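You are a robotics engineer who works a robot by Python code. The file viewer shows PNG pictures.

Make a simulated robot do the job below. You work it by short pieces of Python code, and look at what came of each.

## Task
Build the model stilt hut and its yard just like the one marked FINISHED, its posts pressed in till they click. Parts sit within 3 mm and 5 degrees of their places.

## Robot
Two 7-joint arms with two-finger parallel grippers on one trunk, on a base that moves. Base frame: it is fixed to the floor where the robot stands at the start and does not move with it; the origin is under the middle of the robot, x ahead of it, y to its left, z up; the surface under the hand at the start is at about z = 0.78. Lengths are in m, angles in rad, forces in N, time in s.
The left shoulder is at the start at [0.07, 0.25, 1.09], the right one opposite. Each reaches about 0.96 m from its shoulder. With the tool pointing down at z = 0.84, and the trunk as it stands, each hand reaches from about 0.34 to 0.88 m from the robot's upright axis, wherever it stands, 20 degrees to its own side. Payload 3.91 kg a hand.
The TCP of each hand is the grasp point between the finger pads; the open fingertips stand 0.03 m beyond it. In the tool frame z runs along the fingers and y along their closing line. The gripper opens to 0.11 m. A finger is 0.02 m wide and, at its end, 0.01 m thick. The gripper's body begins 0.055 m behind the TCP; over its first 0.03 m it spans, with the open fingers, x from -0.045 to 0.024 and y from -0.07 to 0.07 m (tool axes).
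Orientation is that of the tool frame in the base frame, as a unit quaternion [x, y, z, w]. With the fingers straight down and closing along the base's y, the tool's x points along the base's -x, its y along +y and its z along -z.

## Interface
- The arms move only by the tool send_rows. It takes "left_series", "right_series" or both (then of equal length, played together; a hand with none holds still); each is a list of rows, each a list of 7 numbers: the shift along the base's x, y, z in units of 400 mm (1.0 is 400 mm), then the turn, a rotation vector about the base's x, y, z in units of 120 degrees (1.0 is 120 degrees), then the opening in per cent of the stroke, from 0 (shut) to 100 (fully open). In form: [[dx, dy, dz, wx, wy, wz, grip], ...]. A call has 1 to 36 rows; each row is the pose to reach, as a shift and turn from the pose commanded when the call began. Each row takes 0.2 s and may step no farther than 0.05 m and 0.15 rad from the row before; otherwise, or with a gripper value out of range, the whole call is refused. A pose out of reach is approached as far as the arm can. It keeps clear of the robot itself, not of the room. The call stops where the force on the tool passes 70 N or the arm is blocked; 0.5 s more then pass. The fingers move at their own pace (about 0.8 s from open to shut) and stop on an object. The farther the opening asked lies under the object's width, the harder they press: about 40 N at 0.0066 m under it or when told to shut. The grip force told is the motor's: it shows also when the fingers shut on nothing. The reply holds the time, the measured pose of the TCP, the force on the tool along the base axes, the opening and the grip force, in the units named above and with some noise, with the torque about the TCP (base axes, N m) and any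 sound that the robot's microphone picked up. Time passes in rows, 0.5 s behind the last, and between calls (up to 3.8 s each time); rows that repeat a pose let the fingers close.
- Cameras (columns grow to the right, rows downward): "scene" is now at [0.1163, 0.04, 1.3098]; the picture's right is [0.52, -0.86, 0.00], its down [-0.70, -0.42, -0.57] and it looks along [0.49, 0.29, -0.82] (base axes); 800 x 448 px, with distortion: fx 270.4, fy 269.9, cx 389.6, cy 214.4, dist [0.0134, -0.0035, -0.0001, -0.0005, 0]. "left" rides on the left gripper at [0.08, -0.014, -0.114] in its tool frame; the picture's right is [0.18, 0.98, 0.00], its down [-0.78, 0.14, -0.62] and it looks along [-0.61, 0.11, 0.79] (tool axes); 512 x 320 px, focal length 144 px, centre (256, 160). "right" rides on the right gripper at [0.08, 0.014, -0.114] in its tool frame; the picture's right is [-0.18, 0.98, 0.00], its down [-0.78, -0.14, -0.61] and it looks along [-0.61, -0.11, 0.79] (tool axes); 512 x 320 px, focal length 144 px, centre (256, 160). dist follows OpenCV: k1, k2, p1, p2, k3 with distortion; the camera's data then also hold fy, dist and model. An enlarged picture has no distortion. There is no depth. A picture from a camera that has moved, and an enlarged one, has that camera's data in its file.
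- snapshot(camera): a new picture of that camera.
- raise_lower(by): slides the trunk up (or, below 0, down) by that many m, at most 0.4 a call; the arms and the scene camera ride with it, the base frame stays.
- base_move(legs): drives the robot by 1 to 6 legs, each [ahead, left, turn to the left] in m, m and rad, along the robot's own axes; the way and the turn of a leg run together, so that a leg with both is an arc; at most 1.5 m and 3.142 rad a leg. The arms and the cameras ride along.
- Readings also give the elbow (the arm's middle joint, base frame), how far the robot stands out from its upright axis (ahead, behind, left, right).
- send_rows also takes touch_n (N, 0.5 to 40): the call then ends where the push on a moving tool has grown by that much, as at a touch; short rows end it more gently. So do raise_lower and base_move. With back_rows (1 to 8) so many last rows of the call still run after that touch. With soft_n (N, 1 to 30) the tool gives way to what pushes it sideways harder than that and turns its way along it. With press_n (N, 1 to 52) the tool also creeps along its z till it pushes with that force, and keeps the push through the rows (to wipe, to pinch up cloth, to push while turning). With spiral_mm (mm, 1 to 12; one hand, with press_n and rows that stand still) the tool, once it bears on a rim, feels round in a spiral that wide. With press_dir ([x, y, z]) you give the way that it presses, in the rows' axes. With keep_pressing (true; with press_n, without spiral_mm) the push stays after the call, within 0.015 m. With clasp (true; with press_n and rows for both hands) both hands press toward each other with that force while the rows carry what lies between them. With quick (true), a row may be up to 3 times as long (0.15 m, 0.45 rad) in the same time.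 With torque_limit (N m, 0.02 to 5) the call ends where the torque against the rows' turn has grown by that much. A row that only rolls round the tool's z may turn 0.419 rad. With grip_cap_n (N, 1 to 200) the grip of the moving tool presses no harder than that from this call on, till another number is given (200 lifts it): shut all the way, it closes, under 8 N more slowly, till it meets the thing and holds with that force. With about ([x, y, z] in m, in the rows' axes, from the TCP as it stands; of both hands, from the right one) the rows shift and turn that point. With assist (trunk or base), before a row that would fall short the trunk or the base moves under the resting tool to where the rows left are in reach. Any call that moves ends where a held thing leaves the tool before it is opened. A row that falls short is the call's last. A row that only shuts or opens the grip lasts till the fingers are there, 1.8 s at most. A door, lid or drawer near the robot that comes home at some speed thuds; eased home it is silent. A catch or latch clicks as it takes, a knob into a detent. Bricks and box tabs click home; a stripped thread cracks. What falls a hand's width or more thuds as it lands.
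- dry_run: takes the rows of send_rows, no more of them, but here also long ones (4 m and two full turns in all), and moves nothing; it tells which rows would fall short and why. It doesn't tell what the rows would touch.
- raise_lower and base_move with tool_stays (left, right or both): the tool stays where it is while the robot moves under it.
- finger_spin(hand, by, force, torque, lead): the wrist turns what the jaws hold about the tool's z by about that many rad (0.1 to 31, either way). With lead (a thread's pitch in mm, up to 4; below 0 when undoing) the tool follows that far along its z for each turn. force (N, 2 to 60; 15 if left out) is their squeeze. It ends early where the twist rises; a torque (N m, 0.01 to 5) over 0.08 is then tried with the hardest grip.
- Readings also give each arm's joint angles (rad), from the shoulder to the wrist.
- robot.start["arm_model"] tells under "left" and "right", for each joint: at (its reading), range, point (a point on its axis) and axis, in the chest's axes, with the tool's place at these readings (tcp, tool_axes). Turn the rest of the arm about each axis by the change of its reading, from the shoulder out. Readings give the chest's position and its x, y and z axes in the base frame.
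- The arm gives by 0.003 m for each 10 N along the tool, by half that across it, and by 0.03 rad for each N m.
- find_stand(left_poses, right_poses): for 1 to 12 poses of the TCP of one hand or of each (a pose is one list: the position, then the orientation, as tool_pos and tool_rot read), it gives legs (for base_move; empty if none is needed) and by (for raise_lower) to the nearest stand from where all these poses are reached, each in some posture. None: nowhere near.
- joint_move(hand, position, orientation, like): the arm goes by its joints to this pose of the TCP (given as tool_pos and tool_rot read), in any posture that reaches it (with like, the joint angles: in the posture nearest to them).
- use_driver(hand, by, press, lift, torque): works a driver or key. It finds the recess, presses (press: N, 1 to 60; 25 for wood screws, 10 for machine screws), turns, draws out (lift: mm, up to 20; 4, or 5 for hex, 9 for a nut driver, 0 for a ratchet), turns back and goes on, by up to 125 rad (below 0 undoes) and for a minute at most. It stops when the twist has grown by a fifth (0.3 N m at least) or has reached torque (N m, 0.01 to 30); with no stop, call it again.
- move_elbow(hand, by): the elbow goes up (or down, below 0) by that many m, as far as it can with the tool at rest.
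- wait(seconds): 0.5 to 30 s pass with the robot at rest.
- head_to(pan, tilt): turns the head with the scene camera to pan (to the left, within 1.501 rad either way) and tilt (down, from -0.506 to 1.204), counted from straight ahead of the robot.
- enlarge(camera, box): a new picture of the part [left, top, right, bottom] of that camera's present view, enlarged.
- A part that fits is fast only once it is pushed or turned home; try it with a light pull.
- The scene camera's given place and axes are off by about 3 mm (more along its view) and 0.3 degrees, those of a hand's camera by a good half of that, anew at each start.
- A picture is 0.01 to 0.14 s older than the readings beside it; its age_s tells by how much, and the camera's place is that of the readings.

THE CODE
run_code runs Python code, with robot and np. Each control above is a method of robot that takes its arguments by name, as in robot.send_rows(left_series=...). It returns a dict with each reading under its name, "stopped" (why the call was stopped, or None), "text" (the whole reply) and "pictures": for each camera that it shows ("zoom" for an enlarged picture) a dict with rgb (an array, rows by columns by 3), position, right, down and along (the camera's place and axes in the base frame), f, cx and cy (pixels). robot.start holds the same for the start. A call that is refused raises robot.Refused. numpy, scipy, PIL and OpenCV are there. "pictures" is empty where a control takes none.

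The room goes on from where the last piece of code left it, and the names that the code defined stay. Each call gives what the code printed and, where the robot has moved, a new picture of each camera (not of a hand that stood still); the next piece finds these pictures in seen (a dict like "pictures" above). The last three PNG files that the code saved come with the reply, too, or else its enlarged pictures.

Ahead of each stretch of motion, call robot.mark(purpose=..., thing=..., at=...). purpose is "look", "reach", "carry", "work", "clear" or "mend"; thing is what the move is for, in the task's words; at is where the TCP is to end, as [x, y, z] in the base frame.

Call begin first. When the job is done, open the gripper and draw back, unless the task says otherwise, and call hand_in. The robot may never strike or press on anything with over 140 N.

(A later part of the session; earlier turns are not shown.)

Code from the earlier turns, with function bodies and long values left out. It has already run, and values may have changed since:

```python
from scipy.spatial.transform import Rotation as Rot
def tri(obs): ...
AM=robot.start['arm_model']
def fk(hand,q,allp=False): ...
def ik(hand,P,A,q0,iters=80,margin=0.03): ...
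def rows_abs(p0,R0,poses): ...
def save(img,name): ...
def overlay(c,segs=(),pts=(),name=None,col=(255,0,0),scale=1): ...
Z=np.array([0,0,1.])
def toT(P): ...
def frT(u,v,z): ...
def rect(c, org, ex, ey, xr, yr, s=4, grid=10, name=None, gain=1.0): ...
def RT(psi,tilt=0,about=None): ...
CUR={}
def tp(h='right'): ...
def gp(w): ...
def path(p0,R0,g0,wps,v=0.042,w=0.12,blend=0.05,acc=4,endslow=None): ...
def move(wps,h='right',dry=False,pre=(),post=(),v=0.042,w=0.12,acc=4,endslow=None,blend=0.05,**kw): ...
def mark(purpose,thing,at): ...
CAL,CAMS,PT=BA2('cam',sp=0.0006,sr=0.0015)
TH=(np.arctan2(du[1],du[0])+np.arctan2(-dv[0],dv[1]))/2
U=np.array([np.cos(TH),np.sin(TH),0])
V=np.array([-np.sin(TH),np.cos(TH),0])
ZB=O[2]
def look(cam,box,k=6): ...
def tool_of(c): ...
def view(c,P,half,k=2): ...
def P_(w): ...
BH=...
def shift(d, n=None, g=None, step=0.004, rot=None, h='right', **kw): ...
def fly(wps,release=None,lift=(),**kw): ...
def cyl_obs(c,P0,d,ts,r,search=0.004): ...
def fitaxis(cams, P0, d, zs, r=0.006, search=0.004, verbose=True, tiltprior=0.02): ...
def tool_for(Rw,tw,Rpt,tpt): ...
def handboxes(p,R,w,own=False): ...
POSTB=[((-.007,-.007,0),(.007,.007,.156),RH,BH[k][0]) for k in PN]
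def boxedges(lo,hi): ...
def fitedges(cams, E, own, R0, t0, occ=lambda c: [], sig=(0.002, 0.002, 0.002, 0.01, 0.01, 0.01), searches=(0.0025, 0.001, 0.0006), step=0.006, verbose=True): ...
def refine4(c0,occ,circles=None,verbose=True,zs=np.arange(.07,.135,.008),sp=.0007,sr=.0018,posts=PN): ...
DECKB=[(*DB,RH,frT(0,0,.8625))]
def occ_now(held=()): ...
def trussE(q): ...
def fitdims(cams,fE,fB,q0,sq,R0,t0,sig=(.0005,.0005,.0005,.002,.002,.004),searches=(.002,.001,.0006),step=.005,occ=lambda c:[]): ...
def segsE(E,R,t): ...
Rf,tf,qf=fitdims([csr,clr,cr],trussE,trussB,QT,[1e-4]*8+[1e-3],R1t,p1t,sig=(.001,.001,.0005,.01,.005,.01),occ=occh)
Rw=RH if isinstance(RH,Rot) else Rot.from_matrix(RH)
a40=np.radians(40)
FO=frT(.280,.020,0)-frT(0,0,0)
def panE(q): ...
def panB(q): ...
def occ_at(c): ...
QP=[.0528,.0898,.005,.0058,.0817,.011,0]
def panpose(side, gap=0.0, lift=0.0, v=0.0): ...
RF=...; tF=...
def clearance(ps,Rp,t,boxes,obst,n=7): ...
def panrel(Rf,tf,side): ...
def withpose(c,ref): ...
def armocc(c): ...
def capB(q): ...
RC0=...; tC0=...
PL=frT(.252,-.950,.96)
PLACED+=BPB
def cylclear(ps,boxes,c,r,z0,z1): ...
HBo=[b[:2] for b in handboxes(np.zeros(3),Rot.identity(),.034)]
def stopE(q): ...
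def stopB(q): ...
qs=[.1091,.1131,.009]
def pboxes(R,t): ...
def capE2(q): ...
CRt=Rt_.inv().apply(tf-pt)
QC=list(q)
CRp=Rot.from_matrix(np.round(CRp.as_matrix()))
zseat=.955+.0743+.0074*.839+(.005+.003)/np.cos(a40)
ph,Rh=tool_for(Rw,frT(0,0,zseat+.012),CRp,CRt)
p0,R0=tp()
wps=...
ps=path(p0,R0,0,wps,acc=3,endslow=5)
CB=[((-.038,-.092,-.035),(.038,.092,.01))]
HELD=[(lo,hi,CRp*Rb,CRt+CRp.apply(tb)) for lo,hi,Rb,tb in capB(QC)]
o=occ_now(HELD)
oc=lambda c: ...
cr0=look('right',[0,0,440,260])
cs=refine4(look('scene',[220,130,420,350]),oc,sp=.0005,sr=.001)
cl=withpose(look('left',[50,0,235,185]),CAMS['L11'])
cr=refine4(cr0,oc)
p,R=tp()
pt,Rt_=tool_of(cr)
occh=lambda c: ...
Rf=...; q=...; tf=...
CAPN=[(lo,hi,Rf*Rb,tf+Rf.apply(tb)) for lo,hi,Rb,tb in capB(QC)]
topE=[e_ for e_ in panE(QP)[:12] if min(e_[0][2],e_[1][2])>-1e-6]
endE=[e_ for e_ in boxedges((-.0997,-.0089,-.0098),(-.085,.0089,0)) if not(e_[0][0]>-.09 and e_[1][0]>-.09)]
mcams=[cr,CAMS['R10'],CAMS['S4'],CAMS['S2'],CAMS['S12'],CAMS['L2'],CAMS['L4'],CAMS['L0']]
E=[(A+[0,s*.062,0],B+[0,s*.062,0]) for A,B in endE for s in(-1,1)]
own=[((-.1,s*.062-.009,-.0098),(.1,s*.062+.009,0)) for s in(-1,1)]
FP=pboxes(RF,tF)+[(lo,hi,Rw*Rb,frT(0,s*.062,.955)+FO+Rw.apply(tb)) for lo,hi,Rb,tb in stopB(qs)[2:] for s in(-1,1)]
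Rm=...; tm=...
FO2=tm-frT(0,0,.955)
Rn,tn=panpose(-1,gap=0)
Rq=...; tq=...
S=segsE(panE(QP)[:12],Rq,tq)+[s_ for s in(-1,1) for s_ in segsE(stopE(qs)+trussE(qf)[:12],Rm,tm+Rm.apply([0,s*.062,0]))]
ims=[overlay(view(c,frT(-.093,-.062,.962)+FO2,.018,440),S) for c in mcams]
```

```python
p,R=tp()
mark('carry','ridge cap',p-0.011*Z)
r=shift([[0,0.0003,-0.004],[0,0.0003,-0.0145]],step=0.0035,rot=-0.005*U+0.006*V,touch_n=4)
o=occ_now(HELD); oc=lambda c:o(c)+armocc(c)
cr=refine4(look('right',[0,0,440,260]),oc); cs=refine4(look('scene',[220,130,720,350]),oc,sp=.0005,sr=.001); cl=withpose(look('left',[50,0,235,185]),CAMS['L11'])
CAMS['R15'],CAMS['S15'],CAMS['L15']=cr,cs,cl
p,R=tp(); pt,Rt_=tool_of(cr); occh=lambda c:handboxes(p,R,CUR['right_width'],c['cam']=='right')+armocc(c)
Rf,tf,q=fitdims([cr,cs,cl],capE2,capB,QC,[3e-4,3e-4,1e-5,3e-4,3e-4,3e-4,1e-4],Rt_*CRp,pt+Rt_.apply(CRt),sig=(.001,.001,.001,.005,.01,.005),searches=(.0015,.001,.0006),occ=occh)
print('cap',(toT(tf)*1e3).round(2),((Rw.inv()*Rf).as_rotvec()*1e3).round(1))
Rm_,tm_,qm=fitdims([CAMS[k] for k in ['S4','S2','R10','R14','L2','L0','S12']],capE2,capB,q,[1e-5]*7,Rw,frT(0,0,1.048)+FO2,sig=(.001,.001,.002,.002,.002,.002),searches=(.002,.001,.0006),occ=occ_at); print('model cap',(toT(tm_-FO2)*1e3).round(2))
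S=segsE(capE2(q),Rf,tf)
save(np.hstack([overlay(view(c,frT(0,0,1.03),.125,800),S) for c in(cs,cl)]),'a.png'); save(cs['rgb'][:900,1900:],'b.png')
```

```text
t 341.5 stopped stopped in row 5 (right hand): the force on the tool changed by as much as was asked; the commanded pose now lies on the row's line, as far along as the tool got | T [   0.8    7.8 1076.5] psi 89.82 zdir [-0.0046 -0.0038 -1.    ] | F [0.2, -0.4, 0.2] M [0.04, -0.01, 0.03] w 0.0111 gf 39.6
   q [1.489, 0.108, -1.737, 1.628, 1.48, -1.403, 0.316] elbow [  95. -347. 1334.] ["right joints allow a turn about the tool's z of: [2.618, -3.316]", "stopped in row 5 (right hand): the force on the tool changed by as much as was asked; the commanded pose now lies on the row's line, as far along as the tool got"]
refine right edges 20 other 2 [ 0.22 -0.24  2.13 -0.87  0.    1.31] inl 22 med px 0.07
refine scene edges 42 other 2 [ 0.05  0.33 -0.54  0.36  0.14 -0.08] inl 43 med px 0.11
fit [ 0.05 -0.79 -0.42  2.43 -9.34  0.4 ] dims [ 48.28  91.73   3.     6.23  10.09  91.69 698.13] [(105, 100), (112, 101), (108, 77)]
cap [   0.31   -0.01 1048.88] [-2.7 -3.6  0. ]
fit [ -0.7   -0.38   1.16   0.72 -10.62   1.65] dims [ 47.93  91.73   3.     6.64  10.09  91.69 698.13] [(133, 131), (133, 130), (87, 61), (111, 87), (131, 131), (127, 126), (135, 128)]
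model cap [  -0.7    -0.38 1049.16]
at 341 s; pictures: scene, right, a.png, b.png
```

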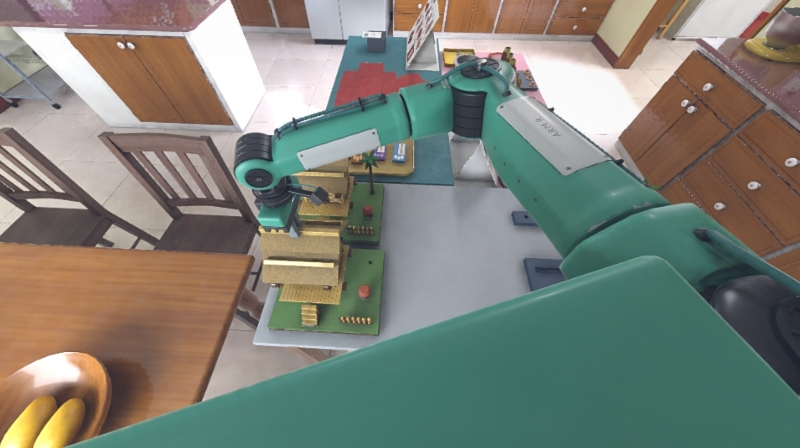

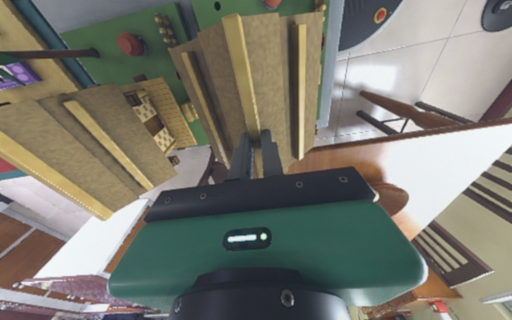

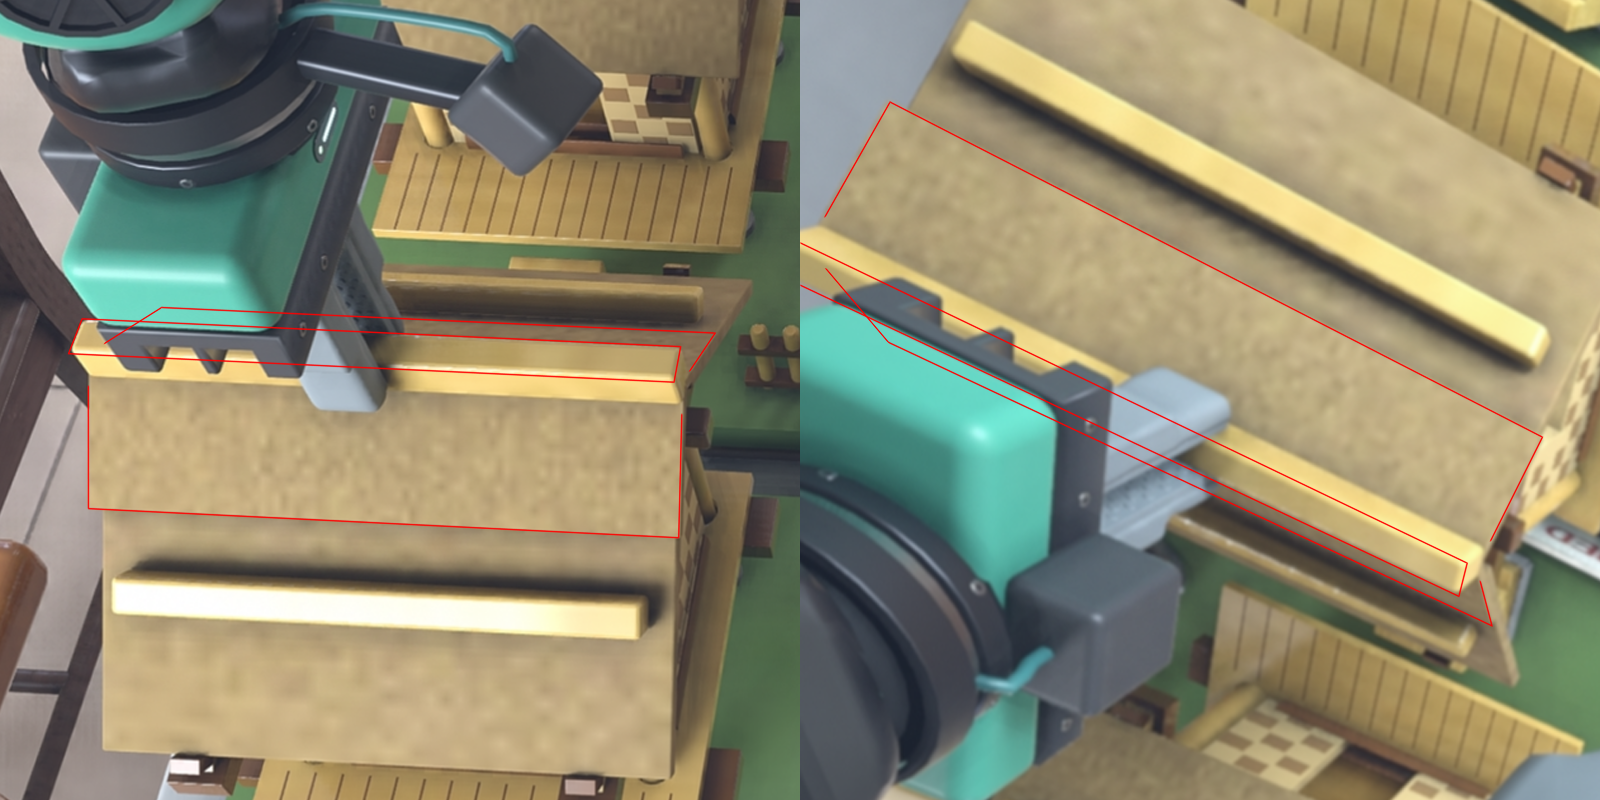

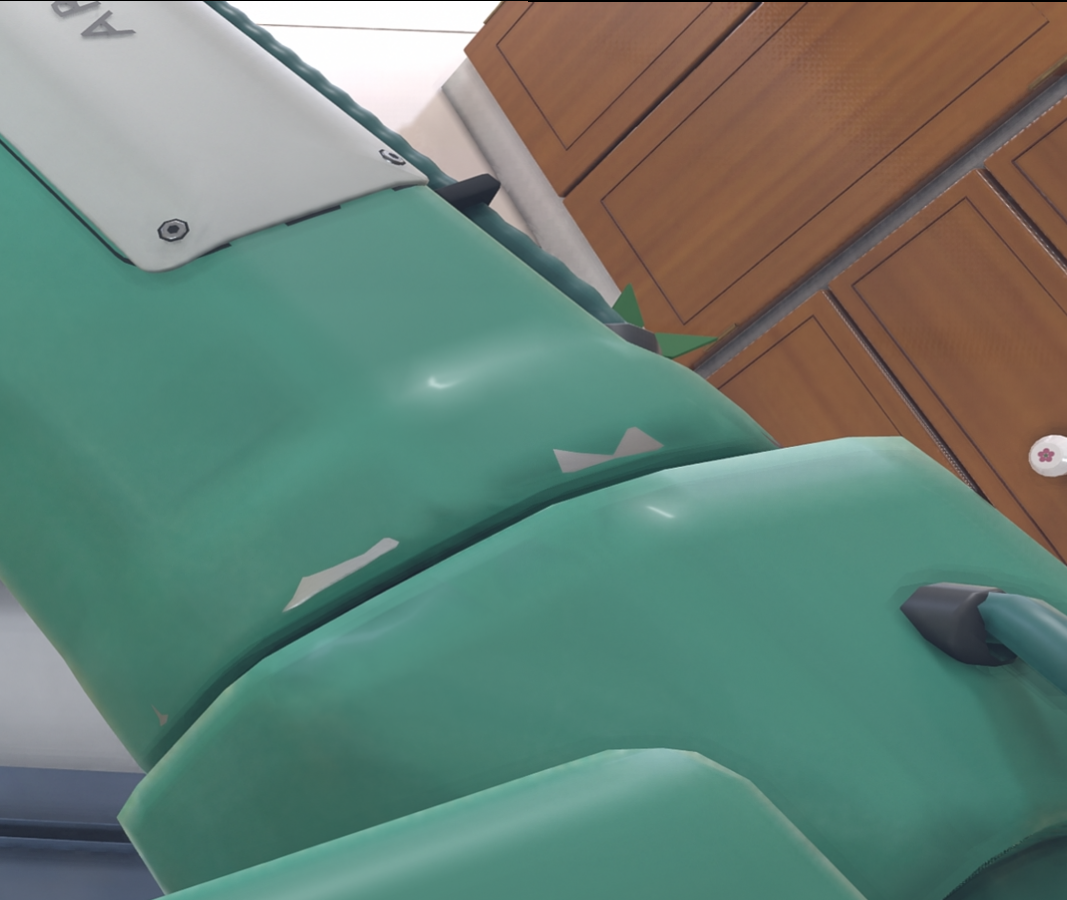

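```python
CAPP=(Rf,tf); CAPB=[(lo,hi,Rf*Rb,tf+Rf.apply(tb)) for lo,hi,Rb,tb in capB(QC)]
P0=frT(.252,-.950,.86)
Pa,da=fitaxis([CAMS['R13'],CAMS['S6'],CAMS['R8'],CAMS['S0']],P0,Z,[np.arange(.825,.885,.004),np.arange(.825,.93,.006),np.arange(.825,.93,.006),np.arange(.84,.93,.006)],r=.0058,search=.004)
for k in('R13','S6'):
    print(k,[(round(o_[0][2],3),round(o_[3]*1e3,1)) for o_ in cyl_obs(CAMS[k],Pa,da,np.arange(-.05,.085,.01),.0058,.002)])
Pf,df=fitaxis([CAMS[k] for k in('S4','S2','R4raw','R10','R14')],frT(.327,-.125,.86),Z,np.arange(.825,.93,.006),r=.0058,search=.004)
print(P_(Pf-FO2),P_(BH['hP'][0]))
def crown(c0,yaw,top):
    S=[]
    for i in range(10):
        a=TH+np.radians(yaw+36*i); up=i%2==0
        S.append([c0+[0,0,top-.018-c0[2]],c0+[.037*np.cos(a),.037*np.sin(a),(top if up else top-.033)-c0[2]]])
    return S
ims=[rect(CAMS[k],np.r_[Pf[:2],z_],-V,U,(-50,50),(-50,50),s=4.5,grid=0) for k,z_ in(('S4',.986),('S2',.986),('S12',.986),('L4',.986))]
ims2=[rect(CAMS[k],np.r_[Pa[:2],z_],-V,U,(-50,50),(-50,50),s=4.5,grid=0) for k,z_ in(('S0',.981),('R8',.981),('S13',.981),('S6',.981))]
save(np.vstack([np.hstack(ims),np.hstack(ims2)]),'a.png')
```

```text
axis at [ 252.47 -949.95  860.  ] lean(u,v) mrad [ 20.6 -18.8] [(14, -0.18, 0.22), (18, -0.13, 0.13), (18, 0.13, 0.22), (16, 0.11, 0.11)]
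R13 [(np.float64(0.81), np.float64(12.2)), (np.float64(0.82), np.float64(11.5)), (np.float64(0.83), np.float64(12.0)), (np.float64(0.85), np.float64(12.5)), (np.float64(0.86), np.float64(12.5)), (np.float64(0.87), np.float64(12.2)), (np.float64(0.88), np.float64(11.7)), (np.float64(0.89), np.float64(11.9))]
S6 [(np.float64(0.81), np.float64(12.5)), (np.float64(0.82), np.float64(12.6)), (np.float64(0.83), np.float64(11.2)), (np.float64(0.84), np.float64(12.5)), (np.float64(0.85), np.float64(12.5)), (np.float64(0.86), np.float64(12.4)), (np.float64(0.87), np.float64(12.0)), (np.float64(0.88), np.float64(11.8)), (np.float64(0.89), np.float64(11.5)), (np.float64(0.9), np.float64(11.5)), (np.float64(0.91), np.float64(11.4)), (np.float64(0.92), np.float64(11.2)), (np.float64(0.93), np.float64(11.0)), (np.float64(0.94), np.float64(10.7))]
axis at [ 327.42 -124.85  860.  ] lean(u,v) mrad [-7.6 -4.1] [(18, -0.04, 0.12), (18, -0.1, 0.13), (18, 0.68, 0.68), (17, 0.03, 0.08), (17, 0.01, 0.19)]
(np.float64(45.3), np.float64(-144.8), np.float64(860.2)) (np.float64(45.0), np.float64(-145.0), np.float64(804.8))
at 341 s; pictures: a.png
```

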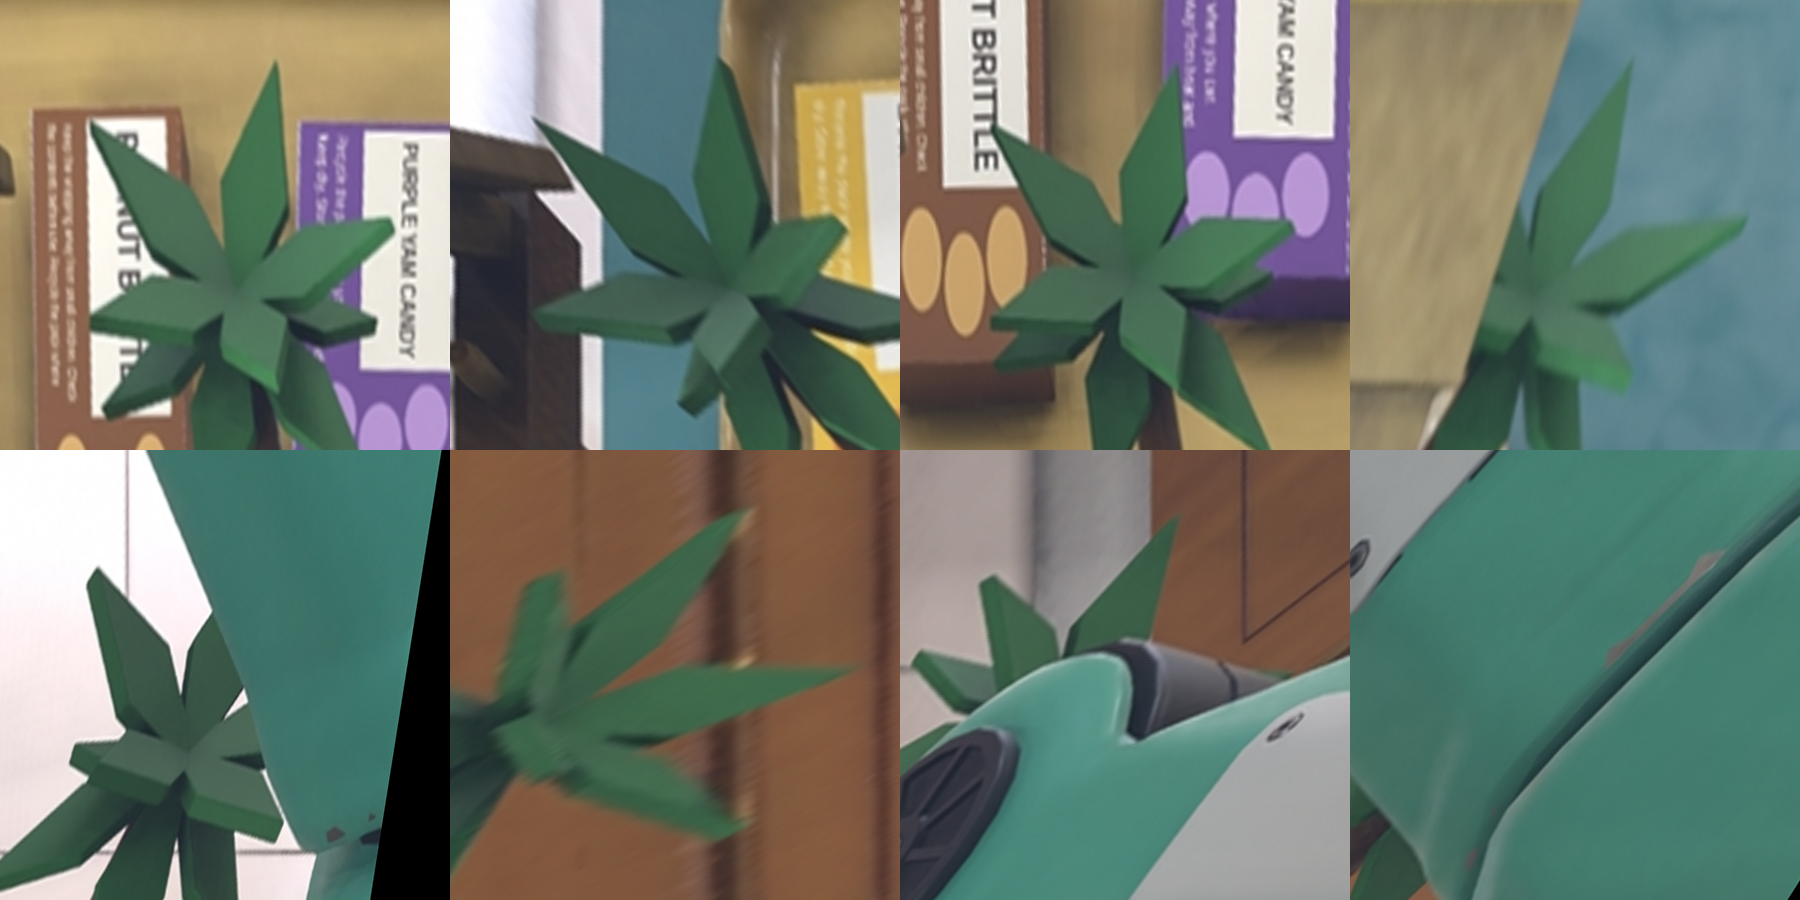

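```python
def Rpalm(al,th):
    a=np.radians(al); ax=-(np.cos(a)*V-np.sin(a)*U)
    return RT(al,th,ax)
print((Rpalm(0,60).as_matrix().T@np.array([U,V,Z]).T).round(2))
zg=.893; Gp=Pa+da*(zg-Pa[2]); hP=BH['hP'][0]
p0,R0=tp(); w=gp(.036)
def palmpaths(al,th):
    R1=Rpalm(al,th); R2=Rpalm(al+72,th); z1=R1.apply([0,0,1]); z2=R2.apply([0,0,1])
    g=Gp-0.018*z1; h1=np.r_[z1[:2],0]/np.linalg.norm(z1[:2])
    wA=[(p0+[0,0,.05],R0,w,.025),(frT(0.03,-0.30,1.10),Rot.from_rotvec((R1*R0.inv()).as_rotvec()*.3)*R0,w,.12),(g-0.085*h1+[0,0,.025],R1,w,.05),(g,R1,w)]
    h=np.r_[hP[:2],zg+.005+.03]-0.018*z2
    wB=[(g+[0,0,.055],R1,0,.02),(frT(.09,-.45,.97),Rot.from_rotvec((R2*R1.inv()).as_rotvec()*.6)*R1,0,.15),(h+[0,0,.02],R2,0,.02),(h,R2,0)]
    return g,R1,wA,wB
def dry_long(ps):
    idx=np.unique(np.linspace(0,len(ps)-1,min(36,len(ps))).round().astype(int)); return robot.dry_run(right_series=rows_abs(p0,R0,[ps[i] for i in idx]))['text']
for al in(-36,-18,0,18):
    for th in(50,62):
        g,R1,wA,wB=palmpaths(al,th); A=path(p0,R0,w,wA,acc=3); B=path(g,R1,0,wB,acc=3)
        print(al,th,len(A),len(B),dry_long(A+B)[:260])
```

```text
[[-0.5  -0.   -0.87]
 [ 0.    1.   -0.  ]
 [ 0.87 -0.   -0.5 ]]
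-36 50 28 23 every row is in reach
-36 62 28 23 every row is in reach
-18 50 28 23 every row is in reach
-18 62 28 23 every row is in reach
0 50 29 23 every row is in reach
0 62 29 23 right hand would fall short: row 27, 28, 29, 30, 31, 32, 33, 34, 35, 36 (row 27: joint 2, 3 at its end (1 is at the shoulder); short by 0.033 m and 0.035 rad; another posture of the arm reaches the last pose; with assist the robot looks for a place from which 
18 50 29 24 every row is in reach
18 62 30 23 every row is in reach
at 341 s; pictures: scene
```

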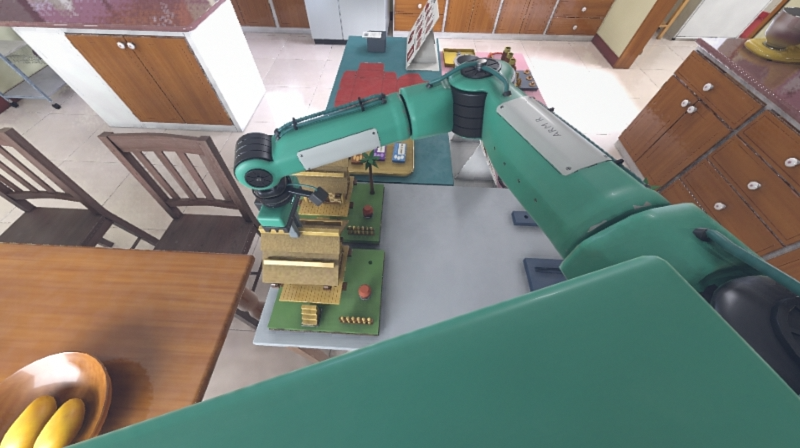

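```python
x0,y0,h0=CUR['robot x, y, heading']; cp=np.array(CUR['chest position']); CA=np.array(CUR['chest axes']).reshape(3,3); rg=np.array(AM['right']['range'])
def simq(ps,q):
    Q=[]
    for p,R,g in ps:
        q,e=ik('right',CA@(p-cp),CA@R.as_matrix(),q); Q.append(q)
    return np.array(Q)
q0=np.array(CUR['right_joint angles']); print(fk('right',q0)[0],CA@(p0-cp))
for al in(-54,-36,-18,0,18):
    for th in(45,55,62):
        g,R1,wA,wB=palmpaths(al,th); A=path(p0,R0,w,wA,acc=3); B=path(g,R1,0,wB,acc=3)
        Q=simq(A+B,q0); m=np.minimum(Q-rg[:,0],rg[:,1]-Q)
        print(al,th,'min|q6|',np.abs(Q[:,5]).min().round(2),'max step',np.abs(np.diff(Q,axis=0)).max().round(2),'margin',m.min().round(2),'travel',np.abs(np.diff(Q,axis=0)).sum().round(1),'pick',Q[len(A)-1].round(2),'place',Q[-1].round(2))
```

```text
[ 0.4983  0.088  -0.2879] [ 0.5012  0.089  -0.2908]
-54 45 min|q6| 0.57 max step 0.16 margin 0.09 travel 14.7 pick [ 1.22  1.35 -2.21  1.12  0.64 -0.57  2.08] place [ 1.21  0.41 -2.08  2.02  0.19 -1.49  2.05]
-54 55 min|q6| 0.71 max step 0.16 margin 0.07 travel 14.7 pick [ 1.17  1.32 -2.23  1.15  0.34 -0.71  2.39] place [ 1.15  0.39 -2.12  2.   -0.02 -1.6   2.09]
-54 62 min|q6| 0.82 max step 0.16 margin 0.05 travel 14.9 pick [ 1.12  1.28 -2.24  1.14  0.21 -0.82  2.55] place [ 1.11  0.37 -2.15  1.97 -0.16 -1.67  2.12]
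-36 45 min|q6| 0.32 max step 0.24 margin 0.06 travel 16.5 pick [ 1.31  1.4  -2.38  1.13  0.24 -0.32  2.26] place [ 1.36  0.44 -2.27  2.06  0.09 -1.2   2.  ]
-36 55 min|q6| 0.51 max step 0.18 margin 0.05 travel 16.1 pick [ 1.25  1.37 -2.4   1.16 -0.15 -0.51  2.69] place [ 1.25  0.47 -2.25  2.05 -0.16 -1.31  2.03]
-36 62 min|q6| 0.65 max step 0.17 margin 0.03 travel 16.1 pick [ 1.18  1.33 -2.4   1.16 -0.26 -0.67  2.83] place [ 1.19  0.48 -2.25  2.02 -0.34 -1.37  2.05]
-18 45 min|q6| 0.07 max step 0.7 margin 0.03 travel 21.8 pick [ 0.71  1.46 -1.7   1.07 -0.85 -0.09  2.97] place [ 1.22  0.65 -2.08  2.06  0.02 -0.89  1.56]
-18 55 min|q6| 0.29 max step 1.25 margin 0.03 travel 22.3 pick [ 0.14  1.42 -1.09  1.08 -0.94 -0.29  2.97] place [ 0.5   0.74 -1.31  2.04 -0.11 -0.79  1.03]
-18 62 min|q6| 0.39 max step 1.74 margin 0.03 travel 23.8 pick [-0.14  1.36 -0.74  1.07 -1.04 -0.39  2.96] place [ 0.34  0.72 -1.17  2.02 -0.28 -0.66  1.03]
0 45 min|q6| 0.0 max step 0.23 margin 0.03 travel 18.1 pick [ 1.03  1.4  -2.21  0.9   0.95  0.39  1.11] place [ 1.47  0.59 -2.36  2.01 -0.13 -0.55  1.68]
0 55 min|q6| 0.01 max step 0.81 margin 0.03 travel 22.2 pick [ 1.13  1.33 -2.54  0.9   1.56  0.63  0.71] place [ 1.42  0.61 -2.4   1.99  2.58  0.61 -1.13]
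0 62 min|q6| 0.03 max step 1.17 margin 0.03 travel 19.5 pick [ 2.94  2.35 -2.54  0.88 -1.29  0.56  1.87] place [ 2.23  2.54 -2.54  2.48 -1.5   0.88  2.22]
18 45 min|q6| 0.29 max step 0.45 margin 0.03 travel 19.3 pick [ 2.94  2.24 -2.54  0.86  1.59 -0.92 -1.18] place [ 2.32  2.54 -2.54  2.48  1.55 -1.15 -1.02]
18 55 min|q6| 0.1 max step 0.58 margin 0.03 travel 20.2 pick [ 2.94  2.26 -2.54  0.8   1.84 -0.88 -1.39] place [ 2.29  2.54 -2.54  2.46  1.66 -1.08 -1.1 ]
18 62 min|q6| 0.03 max step 0.24 margin 0.07 travel 21.3 pick [ 0.59  1.2  -2.07  0.45  1.23  1.02  0.95] place [ 0.95  0.85 -1.76  1.84  1.8  -0.03 -0.87]
at 341 s; pictures: none, as the robot has not moved
```

```python
PLACED+=CAPB
print({k:P_(BH[k][0]) for k in('hf1','hf2')})
jar=tri([(CAMS['S4'],(888,1106)),(CAMS['L4'],(634,302))]); print('jar top',P_(jar[0]),jar[1])
YARD=[((-.02,-.02,-.05),(.02,.02,0),Rw,jar[0]),((-.006,-.046,0),(.006,.046,.05),Rw,(BH['hf1'][0]+BH['hf2'][0])/2),((-.16,-.185,-.03),(.09,.115,0),Rw,frT(0,0,ZB)),((-.062,-.1,-.015),(.062,.1,0),Rw,frT(0,0,.858))]
I3=Rot.identity(); O3=np.zeros(3)
HBo=[b[:2] for b in handboxes(O3,I3,.034)]
def palmpose(al,th,zg,dz=.020):
    R1=Rpalm(al,th); R2=Rpalm(al+72,th); Gp=Pa+da*(zg-Pa[2])
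    return Gp-dz*R1.apply([0,0,1]),R1,np.r_[hP[:2],zg+.005]-dz*R2.apply([0,0,1]),R2
for al in(-44,-38,-32):
    for th in(56,62):
        for zg in(.875,.89):
            g,R1,h,R2=palmpose(al,th,zg); ps=[(h+[0,0,z_],R2,0) for z_ in(0,.02,.04)]
            print(al,th,zg,'crown',cylclear([(g,R1,0)],HBo,Pa+da*.1,.038,.946,.985),'hut',clearance(ps,I3,O3,HBo,PLACED+POSTB+DECKB),'yard',clearance(ps[:1],I3,O3,HBo,YARD),'low z',round(min((g+R1.apply(np.array([c_ for b in HBo for e_ in boxedges(*b) for c_ in e_])))[:,2]),3))
```

```text
{'hf1': (np.float64(-135.0), np.float64(-90.0), np.float64(804.8)), 'hf2': (np.float64(-135.0), np.float64(-160.0), np.float64(804.8))}
jar top (np.float64(-54.8), np.float64(-140.8), np.float64(842.4)) [1.0, 1.0]
-44 56 0.875 crown [11] hut [31, 37, 31] yard [14] low z 0.851
-44 56 0.89 crown [8] hut [36, 33, 27] yard [24] low z 0.866
-44 62 0.875 crown [19] hut [31, 38, 35] yard [13] low z 0.834
-44 62 0.89 crown [14] hut [36, 36, 30] yard [19] low z 0.849
-38 56 0.875 crown [11] hut [32, 38, 38] yard [15] low z 0.851
-38 56 0.89 crown [8] hut [38, 38, 32] yard [25] low z 0.866
-38 62 0.875 crown [19] hut [32, 38, 38] yard [14] low z 0.834
-38 62 0.89 crown [14] hut [37, 38, 36] yard [25] low z 0.849
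-32 56 0.875 crown [11] hut [33, 40, 40] yard [17] low z 0.851
-32 56 0.89 crown [8] hut [39, 40, 38] yard [26] low z 0.866
-32 62 0.875 crown [19] hut [34, 40, 40] yard [16] low z 0.834
-32 62 0.89 crown [14] hut [39, 40, 38] yard [26] low z 0.849
at 341 s; pictures: none, as the robot has not moved
```

```python
g,R1,hseat,R2=palmpose(-40,62,.885); z1=R1.apply([0,0,1]); h1=np.r_[z1[:2],0]/np.linalg.norm(z1[:2])
p0,R0=tp(); w=gp(.040)
wA=[(p0+[0,0,.055],R0,w,.025),(frT(0.02,-0.25,1.12),Rot.from_rotvec((R1*R0.inv()).as_rotvec()*.25)*R0,w,.12),(g-0.09*h1+[0,0,.03],R1,w,.05),(g,R1,w)]
A=path(p0+[0,0,.025],R0,w,wA,acc=3,endslow=5)
HBo=[b[:2] for b in handboxes(O3,I3,.040)]
TRAY=[((-.3,-.35,-.02),(0,.15,0),Rw,frT(.10,-.80,.806)),((-.025,-.2,-.02),(.025,.2,0),Rw,frT(.25,-.82,.80))]
print([tuple(round(float(x)) for x in P_(p[0])) for p in A])
print('hut',clearance(A,I3,O3,HBo,PLACED)); print('crown',cylclear(A,HBo,Pa+da*.1,.038,.946,.985)); print('tray',clearance(A,I3,O3,HBo,TRAY))
move(wA,pre=[(p0,R0,w),(p0+[0,0,.008],R0,w),(p0+[0,0,.025],R0,w)],dry=True,acc=3,endslow=5);
```

```text
[(1, 7, 1115), (2, -13, 1131), (6, -55, 1129), (9, -96, 1127), (12, -138, 1125), (15, -180, 1123), (20, -221, 1119), (26, -262, 1112), (33, -303, 1103), (42, -342, 1092), (51, -381, 1079), (61, -420, 1067), (70, -459, 1055), (79, -498, 1043), (88, -537, 1031), (98, -576, 1019), (107, -616, 1007), (116, -655, 995), (126, -694, 982), (135, -733, 970), (144, -772, 958), (154, -811, 946), (163, -850, 934), (181, -885, 921), (203, -908, 910), (221, -924, 902), (233, -934, 897), (240, -939, 894)]
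hut [28, 41, 37, 34, 38, 66, 102, 139, 175, 202, 233, 266, 301, 336, 370, 405, 439, 464, 487, 509, 531, 555, 580, 609, 632, 649, 660, 666]
crown [876, 862, 824, 787, 752, 719, 686, 654, 613, 572, 529, 487, 445, 403, 362, 321, 280, 239, 199, 161, 124, 91, 64, 41, 35, 31, 22, 15]
tray [684, 676, 639, 604, 570, 533, 495, 457, 419, 381, 344, 309, 275, 245, 218, 195, 172, 155, 146, 127, 110, 94, 79, 65, 54, 47, 45, 46]
31 rows: every row is in reach
at 341 s; pictures: scene
```

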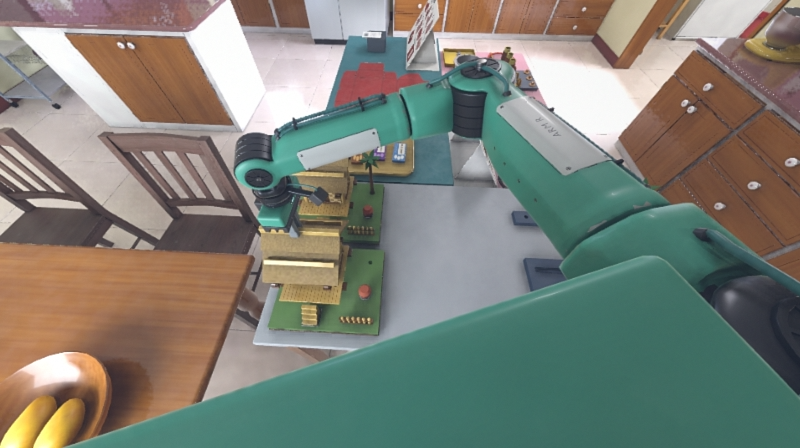

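```python
mark('reach','palm',g)
r=fly(wA,release=0.030,lift=(0.008,0.025),post=[(g,R1,0)],endslow=5)
cr=look('right',[100,0,420,260]); cs=refine4(look('scene',[240,130,720,350]),occ_now(),sp=.0005,sr=.001); cl=withpose(look('left',[50,0,235,185]),CAMS['L11'])
CAMS['R16'],CAMS['S16'],CAMS['L16']=cr,cs,cl
save(cr['rgb'],'a.png'); save(cs['rgb'][:,:1500],'b.png'); save(cs['rgb'][:900,1700:],'c.png')
```

```text
31 rows: every row is in reach
t 349.0 stopped None | T [ 239.  -940.2  895.3] psi -39.21 zdir [ 0.6771 -0.5654 -0.4711] | F [0.2, 0.4, 1.9] M [0.0, -0.01, -0.04] w 0.0106 gf 40.0
   q [0.925, 1.351, -2.042, 1.157, -0.169, -0.691, 2.669] elbow [ -84. -801. 1301.] ["right joints allow a turn about the tool's z of: [0.349, -5.76]"]
refine scene edges 42 other 2 [ 0.04  0.32 -0.52  0.34  0.17  0.02] inl 44 med px 0.11
at 349 s; pictures: scene, right, a.png, b.png, c.png
```

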